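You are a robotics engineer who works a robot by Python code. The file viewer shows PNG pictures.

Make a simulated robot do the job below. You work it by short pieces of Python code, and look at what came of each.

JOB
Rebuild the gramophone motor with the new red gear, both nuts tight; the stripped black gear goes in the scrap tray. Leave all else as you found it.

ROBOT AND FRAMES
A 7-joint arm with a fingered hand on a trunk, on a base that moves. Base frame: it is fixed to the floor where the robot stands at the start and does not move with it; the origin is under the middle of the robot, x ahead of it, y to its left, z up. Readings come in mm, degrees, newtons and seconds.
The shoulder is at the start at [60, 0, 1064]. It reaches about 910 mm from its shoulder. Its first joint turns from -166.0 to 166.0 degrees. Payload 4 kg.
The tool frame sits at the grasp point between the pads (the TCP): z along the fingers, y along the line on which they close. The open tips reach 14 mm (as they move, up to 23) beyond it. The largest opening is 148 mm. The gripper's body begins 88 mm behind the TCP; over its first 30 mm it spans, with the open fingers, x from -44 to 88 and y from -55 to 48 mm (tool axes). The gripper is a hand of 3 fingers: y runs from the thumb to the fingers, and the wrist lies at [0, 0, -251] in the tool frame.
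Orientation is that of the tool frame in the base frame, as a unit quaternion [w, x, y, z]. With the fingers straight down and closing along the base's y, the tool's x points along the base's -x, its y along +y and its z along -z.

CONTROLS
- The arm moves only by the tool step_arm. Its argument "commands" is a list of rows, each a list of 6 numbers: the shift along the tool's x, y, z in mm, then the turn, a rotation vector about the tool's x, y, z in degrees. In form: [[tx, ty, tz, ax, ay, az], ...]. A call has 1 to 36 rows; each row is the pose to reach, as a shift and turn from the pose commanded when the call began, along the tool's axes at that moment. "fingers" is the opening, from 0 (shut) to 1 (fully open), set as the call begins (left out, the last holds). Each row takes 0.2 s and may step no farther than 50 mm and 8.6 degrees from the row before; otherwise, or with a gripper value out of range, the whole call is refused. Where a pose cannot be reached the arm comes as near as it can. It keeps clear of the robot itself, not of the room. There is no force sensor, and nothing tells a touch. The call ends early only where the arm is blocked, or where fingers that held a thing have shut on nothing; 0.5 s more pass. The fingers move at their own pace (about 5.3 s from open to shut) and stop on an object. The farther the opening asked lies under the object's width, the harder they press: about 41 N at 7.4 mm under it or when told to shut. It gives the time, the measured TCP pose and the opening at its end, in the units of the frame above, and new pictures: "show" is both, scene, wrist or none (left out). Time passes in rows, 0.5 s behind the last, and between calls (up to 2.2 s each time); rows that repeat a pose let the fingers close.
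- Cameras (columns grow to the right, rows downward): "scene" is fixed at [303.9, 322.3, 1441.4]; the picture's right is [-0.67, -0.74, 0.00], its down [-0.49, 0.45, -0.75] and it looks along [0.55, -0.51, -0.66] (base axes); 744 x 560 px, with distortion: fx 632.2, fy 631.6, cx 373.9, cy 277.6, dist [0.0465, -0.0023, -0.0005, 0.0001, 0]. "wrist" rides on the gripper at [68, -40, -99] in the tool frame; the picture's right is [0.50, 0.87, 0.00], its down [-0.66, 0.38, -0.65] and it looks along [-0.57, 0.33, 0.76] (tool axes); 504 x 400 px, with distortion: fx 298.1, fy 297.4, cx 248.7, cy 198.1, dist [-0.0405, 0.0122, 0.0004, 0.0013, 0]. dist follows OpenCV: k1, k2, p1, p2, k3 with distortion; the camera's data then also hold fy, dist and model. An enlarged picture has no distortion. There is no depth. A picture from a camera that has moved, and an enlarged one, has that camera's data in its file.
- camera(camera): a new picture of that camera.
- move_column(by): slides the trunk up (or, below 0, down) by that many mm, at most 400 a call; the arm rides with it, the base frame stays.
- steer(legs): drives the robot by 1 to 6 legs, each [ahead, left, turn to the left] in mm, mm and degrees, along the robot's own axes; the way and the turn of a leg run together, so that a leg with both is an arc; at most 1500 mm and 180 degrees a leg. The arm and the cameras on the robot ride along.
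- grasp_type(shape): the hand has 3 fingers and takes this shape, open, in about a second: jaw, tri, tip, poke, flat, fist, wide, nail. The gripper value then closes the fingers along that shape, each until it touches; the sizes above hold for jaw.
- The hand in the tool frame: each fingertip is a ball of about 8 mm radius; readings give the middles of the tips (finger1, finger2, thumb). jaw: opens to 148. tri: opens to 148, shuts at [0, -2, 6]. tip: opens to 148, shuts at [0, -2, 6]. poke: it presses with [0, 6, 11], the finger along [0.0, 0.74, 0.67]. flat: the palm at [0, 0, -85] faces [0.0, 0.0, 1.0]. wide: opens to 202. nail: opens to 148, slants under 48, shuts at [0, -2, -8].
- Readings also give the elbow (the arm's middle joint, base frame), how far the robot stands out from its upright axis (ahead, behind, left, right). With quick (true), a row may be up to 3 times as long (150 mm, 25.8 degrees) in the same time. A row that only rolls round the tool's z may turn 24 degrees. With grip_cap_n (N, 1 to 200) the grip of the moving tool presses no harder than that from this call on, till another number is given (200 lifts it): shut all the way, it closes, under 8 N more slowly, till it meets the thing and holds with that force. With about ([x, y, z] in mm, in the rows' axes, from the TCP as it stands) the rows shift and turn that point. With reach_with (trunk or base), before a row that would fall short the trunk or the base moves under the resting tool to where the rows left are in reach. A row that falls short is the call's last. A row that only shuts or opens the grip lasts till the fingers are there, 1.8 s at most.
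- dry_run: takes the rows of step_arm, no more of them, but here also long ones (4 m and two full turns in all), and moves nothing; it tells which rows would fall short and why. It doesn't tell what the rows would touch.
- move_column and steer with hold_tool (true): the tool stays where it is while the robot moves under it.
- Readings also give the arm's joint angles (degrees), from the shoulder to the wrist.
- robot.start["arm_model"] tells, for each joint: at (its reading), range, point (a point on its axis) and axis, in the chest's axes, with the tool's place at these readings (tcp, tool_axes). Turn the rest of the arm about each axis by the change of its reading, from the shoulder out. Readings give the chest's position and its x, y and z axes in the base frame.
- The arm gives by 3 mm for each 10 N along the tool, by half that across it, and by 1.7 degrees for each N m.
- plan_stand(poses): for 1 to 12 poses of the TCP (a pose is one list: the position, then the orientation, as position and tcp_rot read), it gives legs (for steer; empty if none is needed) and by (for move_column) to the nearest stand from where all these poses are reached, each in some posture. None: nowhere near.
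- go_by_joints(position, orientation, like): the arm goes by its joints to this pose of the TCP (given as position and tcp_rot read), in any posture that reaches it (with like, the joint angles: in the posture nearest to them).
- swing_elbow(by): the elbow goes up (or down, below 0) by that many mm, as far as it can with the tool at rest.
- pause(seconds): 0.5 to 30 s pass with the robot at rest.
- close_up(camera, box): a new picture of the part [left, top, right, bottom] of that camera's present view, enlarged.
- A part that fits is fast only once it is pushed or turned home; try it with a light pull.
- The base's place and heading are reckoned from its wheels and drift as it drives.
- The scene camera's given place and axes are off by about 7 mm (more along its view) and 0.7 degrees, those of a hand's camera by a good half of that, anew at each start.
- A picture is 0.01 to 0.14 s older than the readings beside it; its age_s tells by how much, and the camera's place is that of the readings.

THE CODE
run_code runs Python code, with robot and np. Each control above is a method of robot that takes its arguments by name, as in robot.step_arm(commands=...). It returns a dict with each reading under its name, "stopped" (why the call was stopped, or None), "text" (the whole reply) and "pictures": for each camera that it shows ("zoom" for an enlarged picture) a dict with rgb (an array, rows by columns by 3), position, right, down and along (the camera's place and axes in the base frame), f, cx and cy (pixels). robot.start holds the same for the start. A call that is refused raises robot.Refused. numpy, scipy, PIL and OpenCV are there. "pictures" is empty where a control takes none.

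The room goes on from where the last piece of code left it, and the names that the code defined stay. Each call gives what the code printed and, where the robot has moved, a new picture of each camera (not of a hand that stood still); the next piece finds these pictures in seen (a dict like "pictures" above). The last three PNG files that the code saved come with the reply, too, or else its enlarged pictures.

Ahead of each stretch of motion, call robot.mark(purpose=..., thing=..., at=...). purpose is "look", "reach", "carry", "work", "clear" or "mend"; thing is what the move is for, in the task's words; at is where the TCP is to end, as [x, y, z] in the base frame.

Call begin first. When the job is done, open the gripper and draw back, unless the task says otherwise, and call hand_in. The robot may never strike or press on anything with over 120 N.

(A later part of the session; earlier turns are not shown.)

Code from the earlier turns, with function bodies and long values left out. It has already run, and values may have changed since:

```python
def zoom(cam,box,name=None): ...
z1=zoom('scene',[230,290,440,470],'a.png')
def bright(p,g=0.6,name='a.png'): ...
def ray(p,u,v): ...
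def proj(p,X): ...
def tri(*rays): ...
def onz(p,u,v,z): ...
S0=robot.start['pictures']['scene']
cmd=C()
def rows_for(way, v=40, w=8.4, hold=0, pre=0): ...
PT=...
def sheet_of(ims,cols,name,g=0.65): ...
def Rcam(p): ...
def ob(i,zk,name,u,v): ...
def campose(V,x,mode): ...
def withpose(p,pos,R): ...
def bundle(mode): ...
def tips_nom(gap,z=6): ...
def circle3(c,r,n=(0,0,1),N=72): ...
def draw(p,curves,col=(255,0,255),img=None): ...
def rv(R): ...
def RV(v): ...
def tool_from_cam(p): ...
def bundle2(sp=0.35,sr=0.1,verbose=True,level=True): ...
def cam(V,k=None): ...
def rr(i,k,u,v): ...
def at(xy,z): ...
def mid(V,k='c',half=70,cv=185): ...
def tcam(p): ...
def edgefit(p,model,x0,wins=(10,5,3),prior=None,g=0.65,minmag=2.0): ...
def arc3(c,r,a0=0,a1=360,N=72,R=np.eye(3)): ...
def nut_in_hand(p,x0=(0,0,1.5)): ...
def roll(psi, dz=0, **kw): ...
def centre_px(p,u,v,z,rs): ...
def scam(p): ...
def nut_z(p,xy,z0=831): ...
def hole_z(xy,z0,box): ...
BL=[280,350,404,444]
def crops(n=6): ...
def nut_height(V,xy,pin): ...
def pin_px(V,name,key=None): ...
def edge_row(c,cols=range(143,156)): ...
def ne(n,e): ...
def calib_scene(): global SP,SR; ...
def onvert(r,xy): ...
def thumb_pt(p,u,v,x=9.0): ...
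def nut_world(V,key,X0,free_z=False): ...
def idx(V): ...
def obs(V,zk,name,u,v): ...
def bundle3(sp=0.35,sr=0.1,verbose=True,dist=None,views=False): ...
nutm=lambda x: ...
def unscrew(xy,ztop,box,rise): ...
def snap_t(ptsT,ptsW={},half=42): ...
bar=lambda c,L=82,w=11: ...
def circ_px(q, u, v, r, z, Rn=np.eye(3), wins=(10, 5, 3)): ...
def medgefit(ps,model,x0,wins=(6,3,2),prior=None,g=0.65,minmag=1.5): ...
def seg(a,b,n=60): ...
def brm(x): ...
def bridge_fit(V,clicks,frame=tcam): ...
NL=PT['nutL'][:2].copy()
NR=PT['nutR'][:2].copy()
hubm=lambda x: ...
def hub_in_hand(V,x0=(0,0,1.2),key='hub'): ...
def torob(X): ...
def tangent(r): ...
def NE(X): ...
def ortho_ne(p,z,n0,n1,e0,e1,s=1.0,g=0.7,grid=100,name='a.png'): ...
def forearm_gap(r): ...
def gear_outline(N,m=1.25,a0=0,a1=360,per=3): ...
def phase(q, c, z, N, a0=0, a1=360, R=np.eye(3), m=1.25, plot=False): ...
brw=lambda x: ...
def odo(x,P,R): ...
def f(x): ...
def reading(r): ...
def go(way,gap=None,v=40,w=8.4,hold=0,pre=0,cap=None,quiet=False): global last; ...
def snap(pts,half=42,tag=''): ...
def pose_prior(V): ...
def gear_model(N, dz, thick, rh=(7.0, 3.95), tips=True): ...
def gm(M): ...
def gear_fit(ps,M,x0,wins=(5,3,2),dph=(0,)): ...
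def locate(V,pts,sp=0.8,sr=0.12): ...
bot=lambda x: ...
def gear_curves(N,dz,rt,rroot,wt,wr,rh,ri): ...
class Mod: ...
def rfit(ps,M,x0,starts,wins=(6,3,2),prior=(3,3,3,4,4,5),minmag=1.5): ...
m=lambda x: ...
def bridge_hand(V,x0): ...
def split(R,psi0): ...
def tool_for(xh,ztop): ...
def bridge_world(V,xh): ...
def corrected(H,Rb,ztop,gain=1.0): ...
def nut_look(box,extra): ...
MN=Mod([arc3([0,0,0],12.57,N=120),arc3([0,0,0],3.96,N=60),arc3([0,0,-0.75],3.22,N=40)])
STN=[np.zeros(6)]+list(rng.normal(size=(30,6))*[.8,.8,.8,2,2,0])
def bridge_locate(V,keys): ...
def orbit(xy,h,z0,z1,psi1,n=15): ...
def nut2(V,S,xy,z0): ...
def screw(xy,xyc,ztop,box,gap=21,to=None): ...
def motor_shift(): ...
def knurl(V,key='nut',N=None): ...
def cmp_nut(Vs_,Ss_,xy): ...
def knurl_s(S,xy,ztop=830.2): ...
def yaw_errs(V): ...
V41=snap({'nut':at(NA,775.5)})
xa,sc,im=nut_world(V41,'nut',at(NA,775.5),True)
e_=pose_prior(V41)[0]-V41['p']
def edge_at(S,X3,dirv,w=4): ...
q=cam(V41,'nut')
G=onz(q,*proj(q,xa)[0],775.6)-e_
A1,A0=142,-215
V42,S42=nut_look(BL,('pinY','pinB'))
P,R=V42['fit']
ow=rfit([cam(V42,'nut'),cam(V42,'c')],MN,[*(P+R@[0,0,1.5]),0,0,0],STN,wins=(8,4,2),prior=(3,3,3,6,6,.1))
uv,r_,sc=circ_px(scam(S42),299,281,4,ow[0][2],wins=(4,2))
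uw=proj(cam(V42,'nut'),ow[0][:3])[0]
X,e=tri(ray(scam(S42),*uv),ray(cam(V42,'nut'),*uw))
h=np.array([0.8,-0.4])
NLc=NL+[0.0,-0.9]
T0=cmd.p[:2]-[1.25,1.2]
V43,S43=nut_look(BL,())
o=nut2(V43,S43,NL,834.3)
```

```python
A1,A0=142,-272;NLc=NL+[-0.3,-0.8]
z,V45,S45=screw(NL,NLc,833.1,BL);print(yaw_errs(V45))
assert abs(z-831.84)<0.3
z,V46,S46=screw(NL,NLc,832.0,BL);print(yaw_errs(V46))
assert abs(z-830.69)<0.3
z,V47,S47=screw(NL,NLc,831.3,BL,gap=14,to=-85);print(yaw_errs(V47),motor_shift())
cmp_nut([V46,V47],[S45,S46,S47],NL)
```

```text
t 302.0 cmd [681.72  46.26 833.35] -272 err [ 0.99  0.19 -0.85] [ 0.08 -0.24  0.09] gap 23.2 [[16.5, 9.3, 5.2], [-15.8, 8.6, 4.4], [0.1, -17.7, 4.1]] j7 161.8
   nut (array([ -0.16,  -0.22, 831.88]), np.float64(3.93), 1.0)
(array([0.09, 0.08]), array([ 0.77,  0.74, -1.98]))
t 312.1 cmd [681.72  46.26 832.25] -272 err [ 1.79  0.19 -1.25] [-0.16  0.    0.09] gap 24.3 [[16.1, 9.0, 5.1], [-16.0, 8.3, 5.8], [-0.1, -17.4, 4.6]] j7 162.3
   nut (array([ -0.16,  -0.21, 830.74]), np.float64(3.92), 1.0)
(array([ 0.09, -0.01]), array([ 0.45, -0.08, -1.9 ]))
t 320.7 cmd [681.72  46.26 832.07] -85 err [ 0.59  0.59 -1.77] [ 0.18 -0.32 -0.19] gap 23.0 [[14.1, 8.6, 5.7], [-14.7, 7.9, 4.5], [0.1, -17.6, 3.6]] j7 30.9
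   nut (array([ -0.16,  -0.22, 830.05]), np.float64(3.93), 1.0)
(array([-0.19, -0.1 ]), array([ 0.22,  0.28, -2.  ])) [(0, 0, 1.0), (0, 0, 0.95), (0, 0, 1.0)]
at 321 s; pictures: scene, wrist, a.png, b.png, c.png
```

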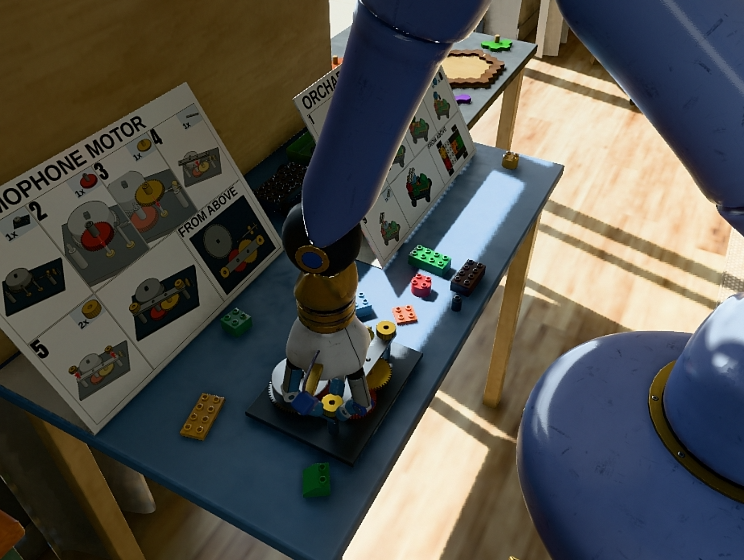

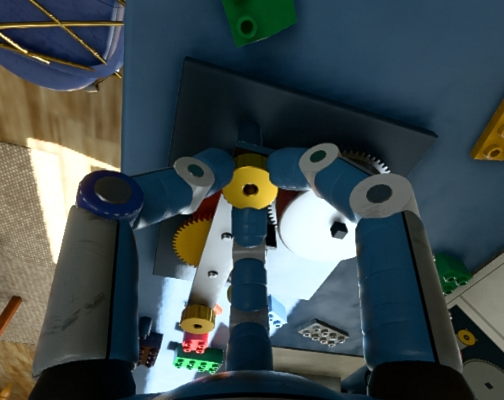

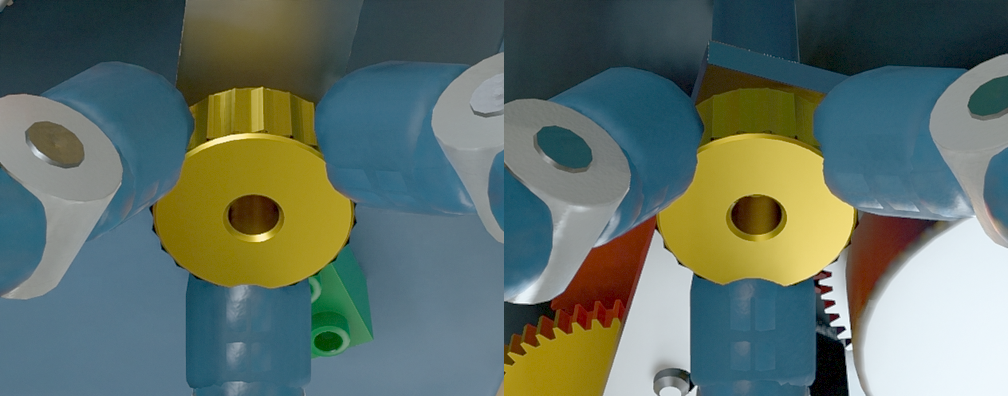

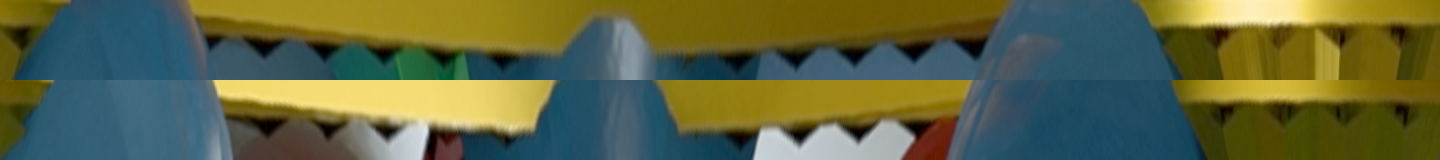

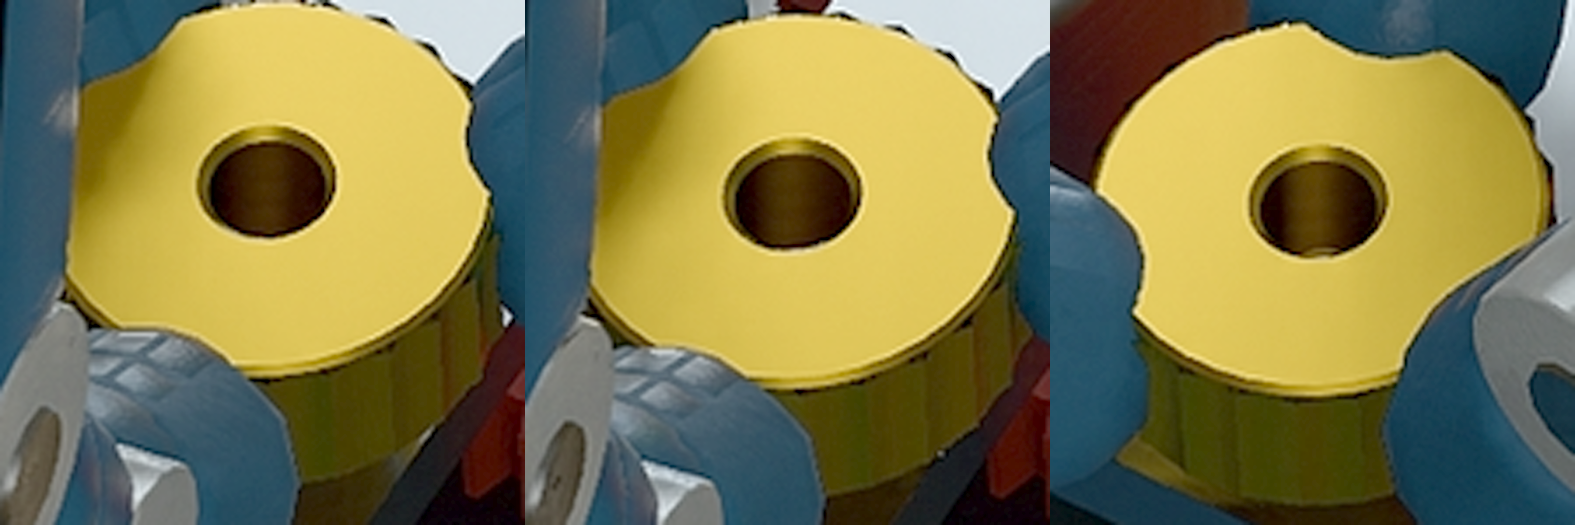

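```python
TL=[(V47,S47)]
step=48
for i in range(8):
    go([(at(NLc,832.3),cmd.psi-step)],w=8 if step>20 else 5)
    V,S=nut_look(BL,());TL.append((V,S));ye,pe=yaw_errs(V);ms=motor_shift();print('   lag',ye,pe,ms)
    if ye.mean()>0.95 or any(abs(a)+abs(b)>1 for a,b,c in ms if c>0.85): break
    step=20 if ye.mean()<0.3 else 11
cmp_nut([t[0] for t in TL[-3:]],[t[1] for t in TL[-3:]],NL);sheet_of([knurl_s(t[1],NL) for t in TL],1,'b.png',0.45)
```

```text
t 322.7 cmd [681.72  46.26 832.3 ] -133 err [ 0.49  0.79 -2.  ] [-0.11 -0.05  0.32] gap 22.9 [[15.1, 9.2, 5.2], [-14.9, 8.7, 5.1], [-0.7, -15.8, 3.6]] j7 61.1
   lag [0.32 0.41] [ 0.27  0.84 -2.32] [(0, 0, 1.0), (0, 0, 0.92), (0, 0, 1.0)]
t 324.2 cmd [681.72  46.26 832.3 ] -144 err [ 0.59  0.79 -1.6 ] [-0.22 -0.07  0.14] gap 22.6 [[15.1, 9.2, 5.2], [-14.9, 8.7, 5.1], [-0.1, -17.2, 4.4]] j7 68.3
   lag [0.14 0.28] [ 0.17  0.73 -2.52] [(0, 0, 1.0), (0, 0, 0.94), (0, 0, 1.0)]
t 325.4 cmd [681.72  46.26 832.3 ] -164 err [ 0.29  0.69 -1.6 ] [-0.34 -0.05  0.13] gap 22.6 [[15.4, 8.1, 5.0], [-14.0, 9.1, 5.2], [-0.1, -17.2, 4.4]] j7 81.4
   lag [0.13 0.12] [-0.34  0.04 -2.06] [(0, 0, 1.0), (0, 0, 0.97), (0, 0, 1.0)]
t 326.5 cmd [681.72  46.26 832.3 ] -184 err [-0.01  1.29 -1.4 ] [-0.23  0.12  0.36] gap 22.6 [[15.2, 6.8, 5.6], [-12.6, 9.8, 4.9], [-0.1, -17.2, 4.4]] j7 96.6
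   lag [0.36 0.16] [ 0.05  1.11 -1.87] [(0, 0, 1.0), (0, 0, 0.97), (0, 0, 1.0)]
t 327.6 cmd [681.72  46.26 832.3 ] -204 err [-0.31  0.99 -1.2 ] [-0.02 -0.11  0.49] gap 22.6 [[15.8, 5.4, 5.3], [-12.5, 12.9, 4.7], [0.3, -16.2, 3.9]] j7 109.9
   lag [0.49 0.51] [ 0.51  0.24 -1.87] [(0, 0, 1.0), (0, 0, 0.96), (0, 0, 1.0)]
t 328.5 cmd [681.72  46.26 832.3 ] -215 err [-0.81  0.99 -0.9 ] [-0.07  0.14  0.7 ] gap 22.6 [[15.8, 7.4, 4.9], [-12.6, 10.6, 5.3], [-0.3, -16.9, 3.7]] j7 117.7
   lag [0.7  0.61] [-0.15  0.7  -0.81] [(0, 0, 1.0), (0, 0, 0.91), (0, 0, 1.0)]
t 329.5 cmd [681.72  46.26 832.3 ] -226 err [ 0.39 -0.31  0.3 ] [-0.27  0.24  1.  ] gap 22.4 [[13.2, 11.2, 5.3], [-15.8, 6.8, 5.3], [-0.3, -16.9, 3.7]] j7 125.9
   lag [1.   0.83] [ 0.26 -0.2   0.11] [(0, 0, 1.0), (0, 0, 0.9), (0, 0, 1.0)]
t 330.4 cmd [681.72  46.26 832.3 ] -237 err [0.09 0.09 0.5 ] [-0.15  0.21  1.34] gap 22.4 [[15.0, 9.1, 4.9], [-14.0, 7.7, 4.7], [-0.3, -16.9, 3.7]] j7 133.8
   lag [1.34 1.32] [0.3  0.48 0.03] [(0, 0, 1.0), (0, 0, 0.91), (0, 0, 1.0)]
at 330 s; pictures: scene, wrist, a.png, c.png, b.png
```

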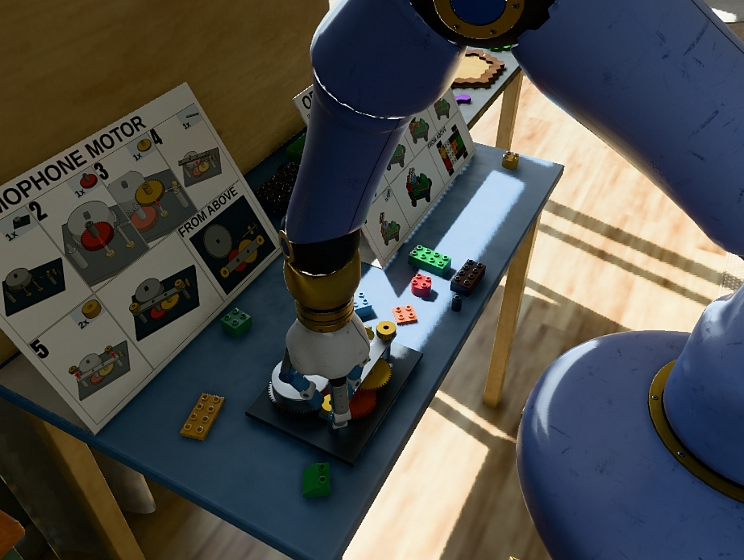

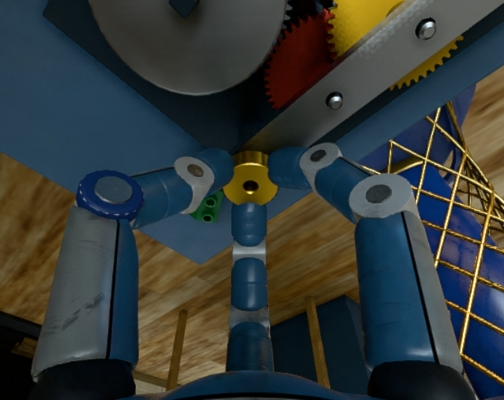

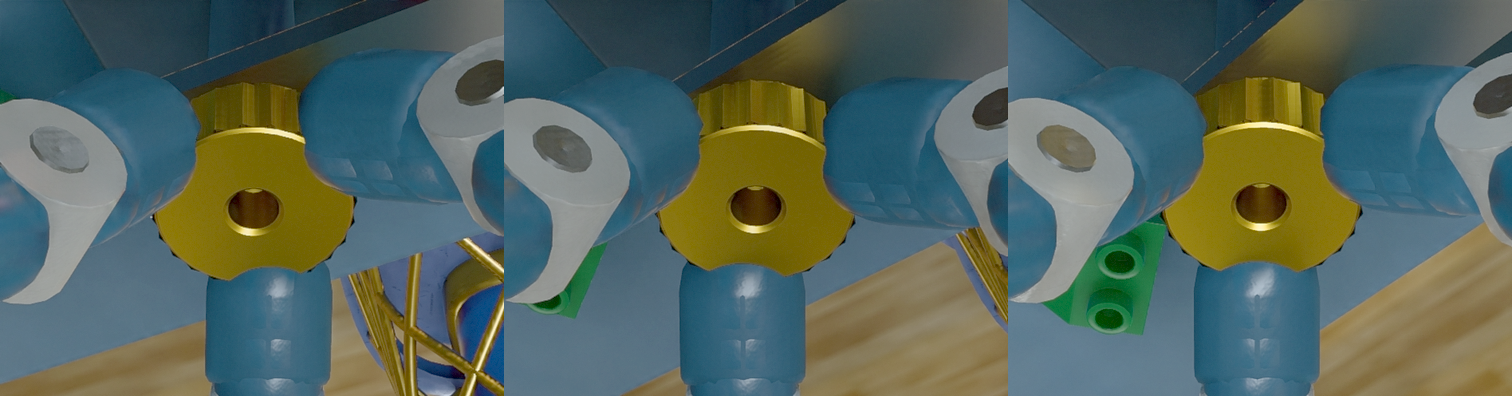

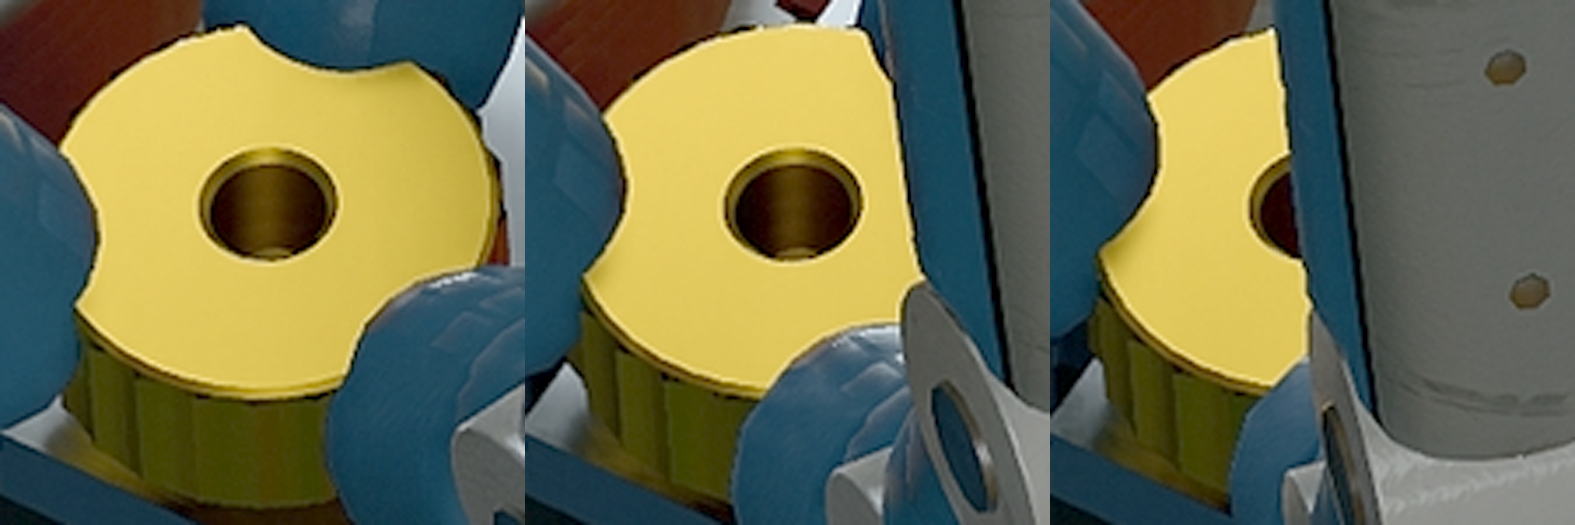

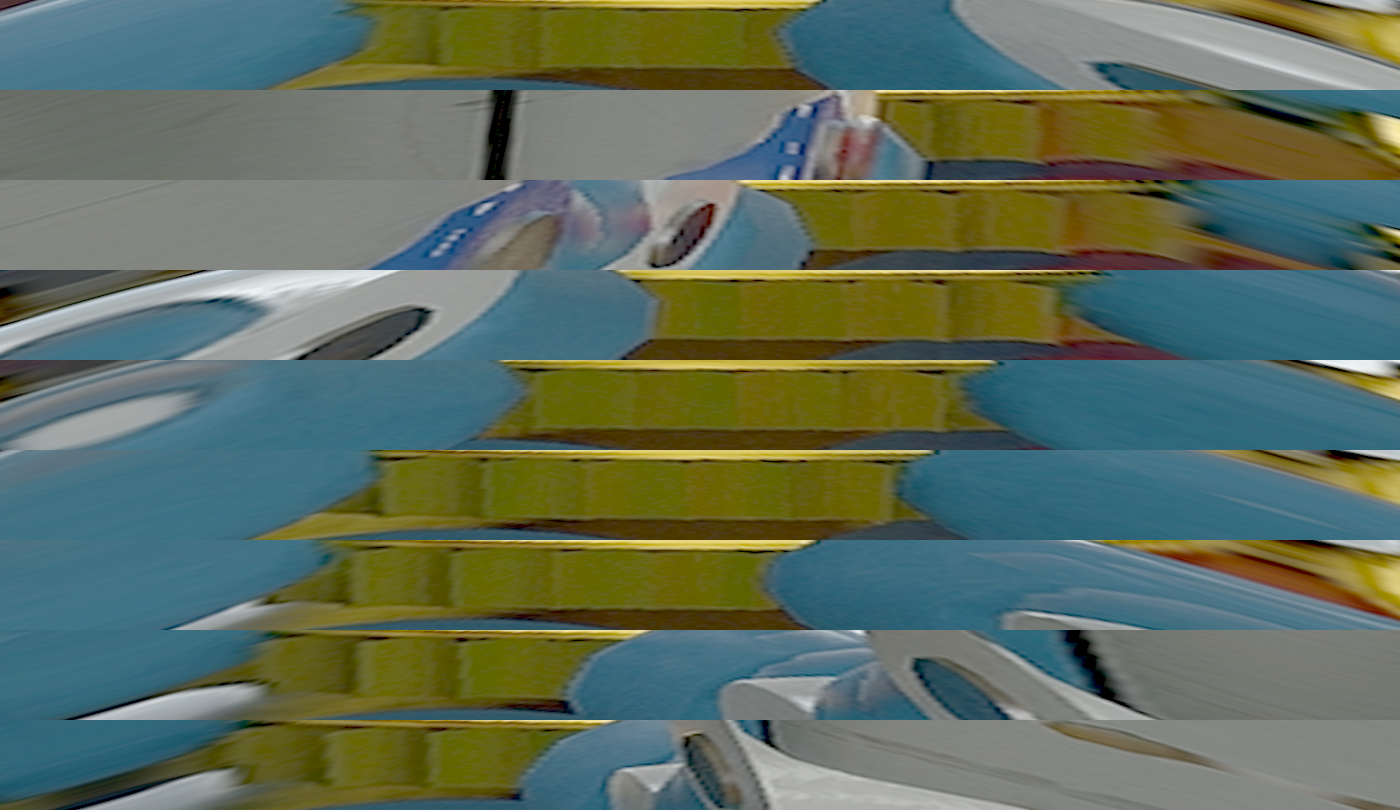

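```python
END=[650.,-110.,990.]
robot.mark(purpose='clear',thing='left nut',at=END)
go([(at(NLc,862),None,15)],gap=42,pre=1)
go([(at(NLc+[-5,-20],910),-222,30),(END,-130)],gap=148,hold=3)
Sf=robot.camera(camera='scene')['pictures']['scene'];zf=zoom('scene',[230,290,440,470])
for nm,xy in(('L',NL),('R',NR)): print(nm,'start',nut2(None,z1,xy,830.2),'now',nut2(None,zf,xy,830.2))
print(motor_shift())
sheet_of([z1['rgb'],zf['rgb']],2,'a.png',0.6)
sheet_of([Sf['rgb'],Sf['rgb']//2+S0['rgb']//2],2,'b.png',0.7)
bright(zoom('scene',[300,310,420,430]),0.55,'c.png')
```

```text
t 333.0 cmd [681.72  46.26 862.  ] -237 err [ 0.79  0.69 -0.8 ] [-0.2   0.11  0.32] gap 41.3 [[25.1, 15.3, 5.9], [-24.6, 14.1, 6.3], [0.6, -29.0, 6.3]] j7 137.5
t 336.2 cmd [ 650. -110.  990.] -130 err [-1.1   0.64  0.6 ] [0.   0.   0.09] gap 147.1 [[70.4, 41.4, 4.4], [-71.0, 41.2, 6.4], [-0.3, -81.6, 6.6]] j7 37.7
L start (array([ -0.13,  -0.17, 830.29]), np.float64(3.85), 0.94) now (array([ -0.11,  -0.15, 830.24]), np.float64(3.86), 0.93)
R start (array([  0.2 ,   0.21, 830.38]), np.float64(3.84), 0.93) now (array([  0.18,   0.19, 830.3 ]), np.float64(3.84), 0.94)
[(0, 0, 1.0), (0, 0, 0.97), (0, 0, 1.0)]
at 336 s; pictures: scene, wrist, a.png, b.png, c.png
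```

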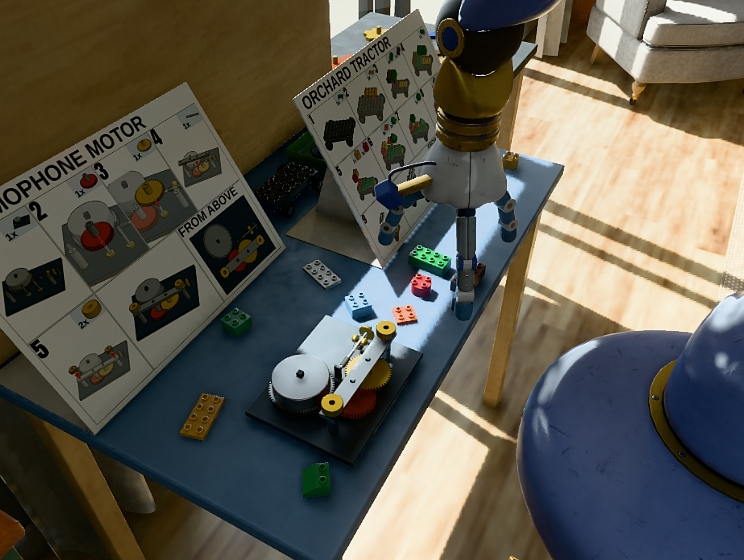

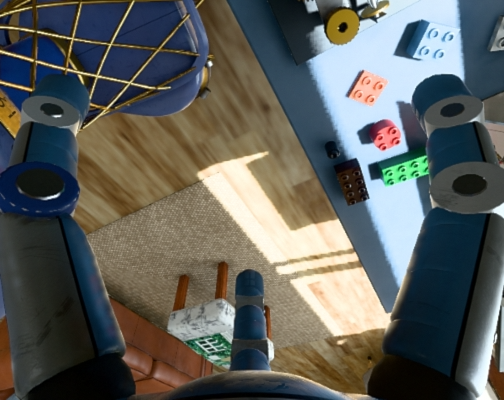

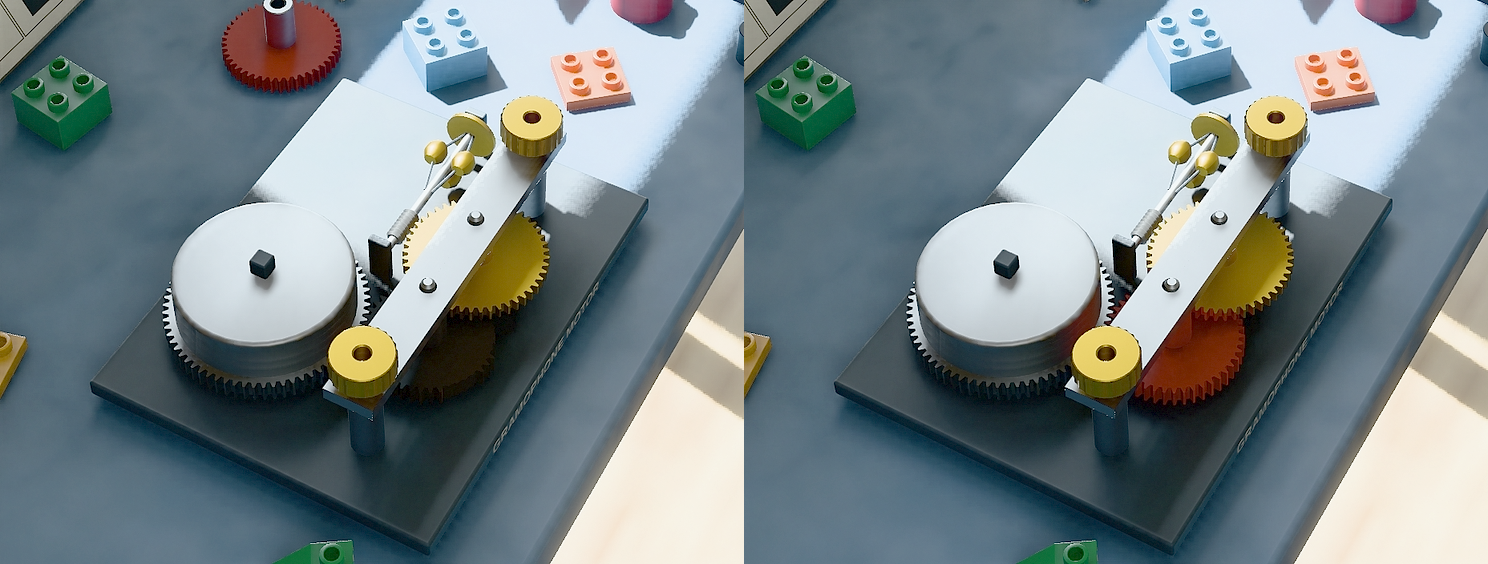

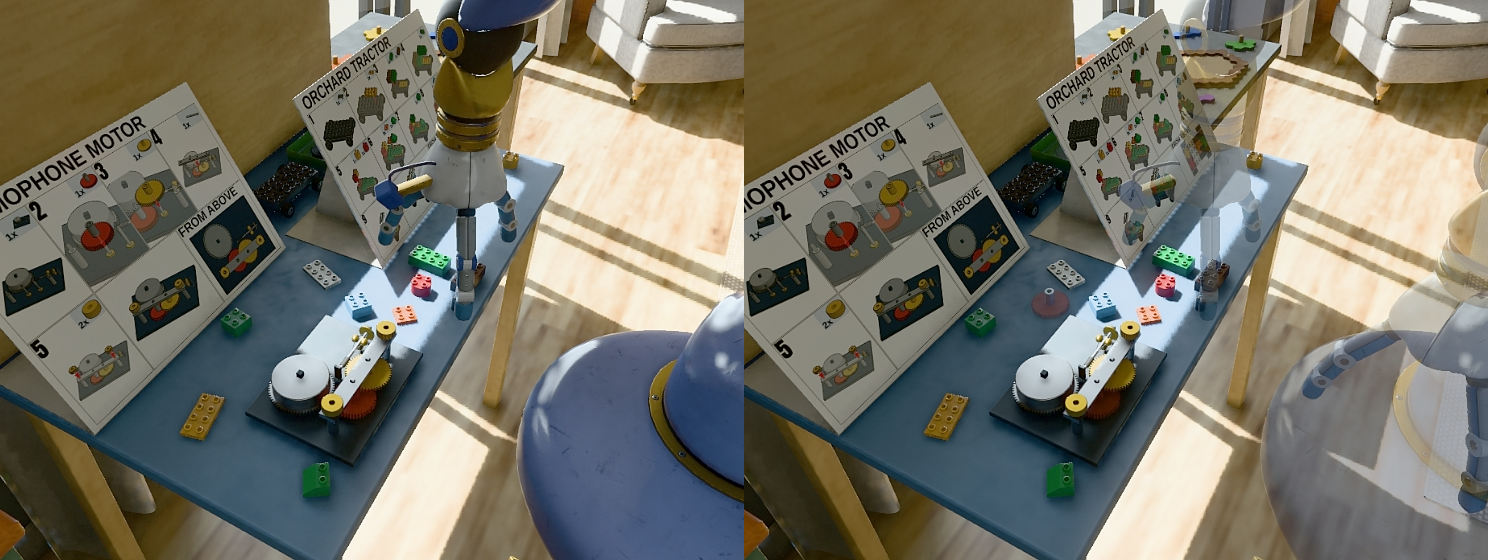

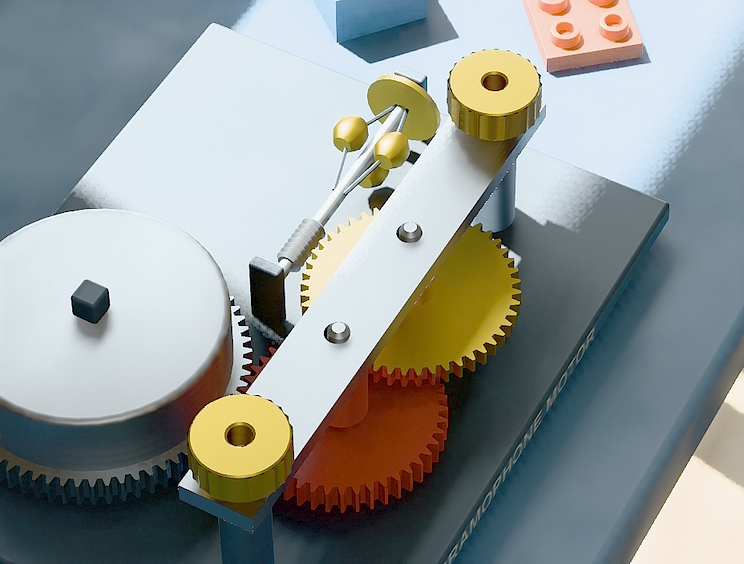

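Request:
hand_in()

```text
Handed in.
```

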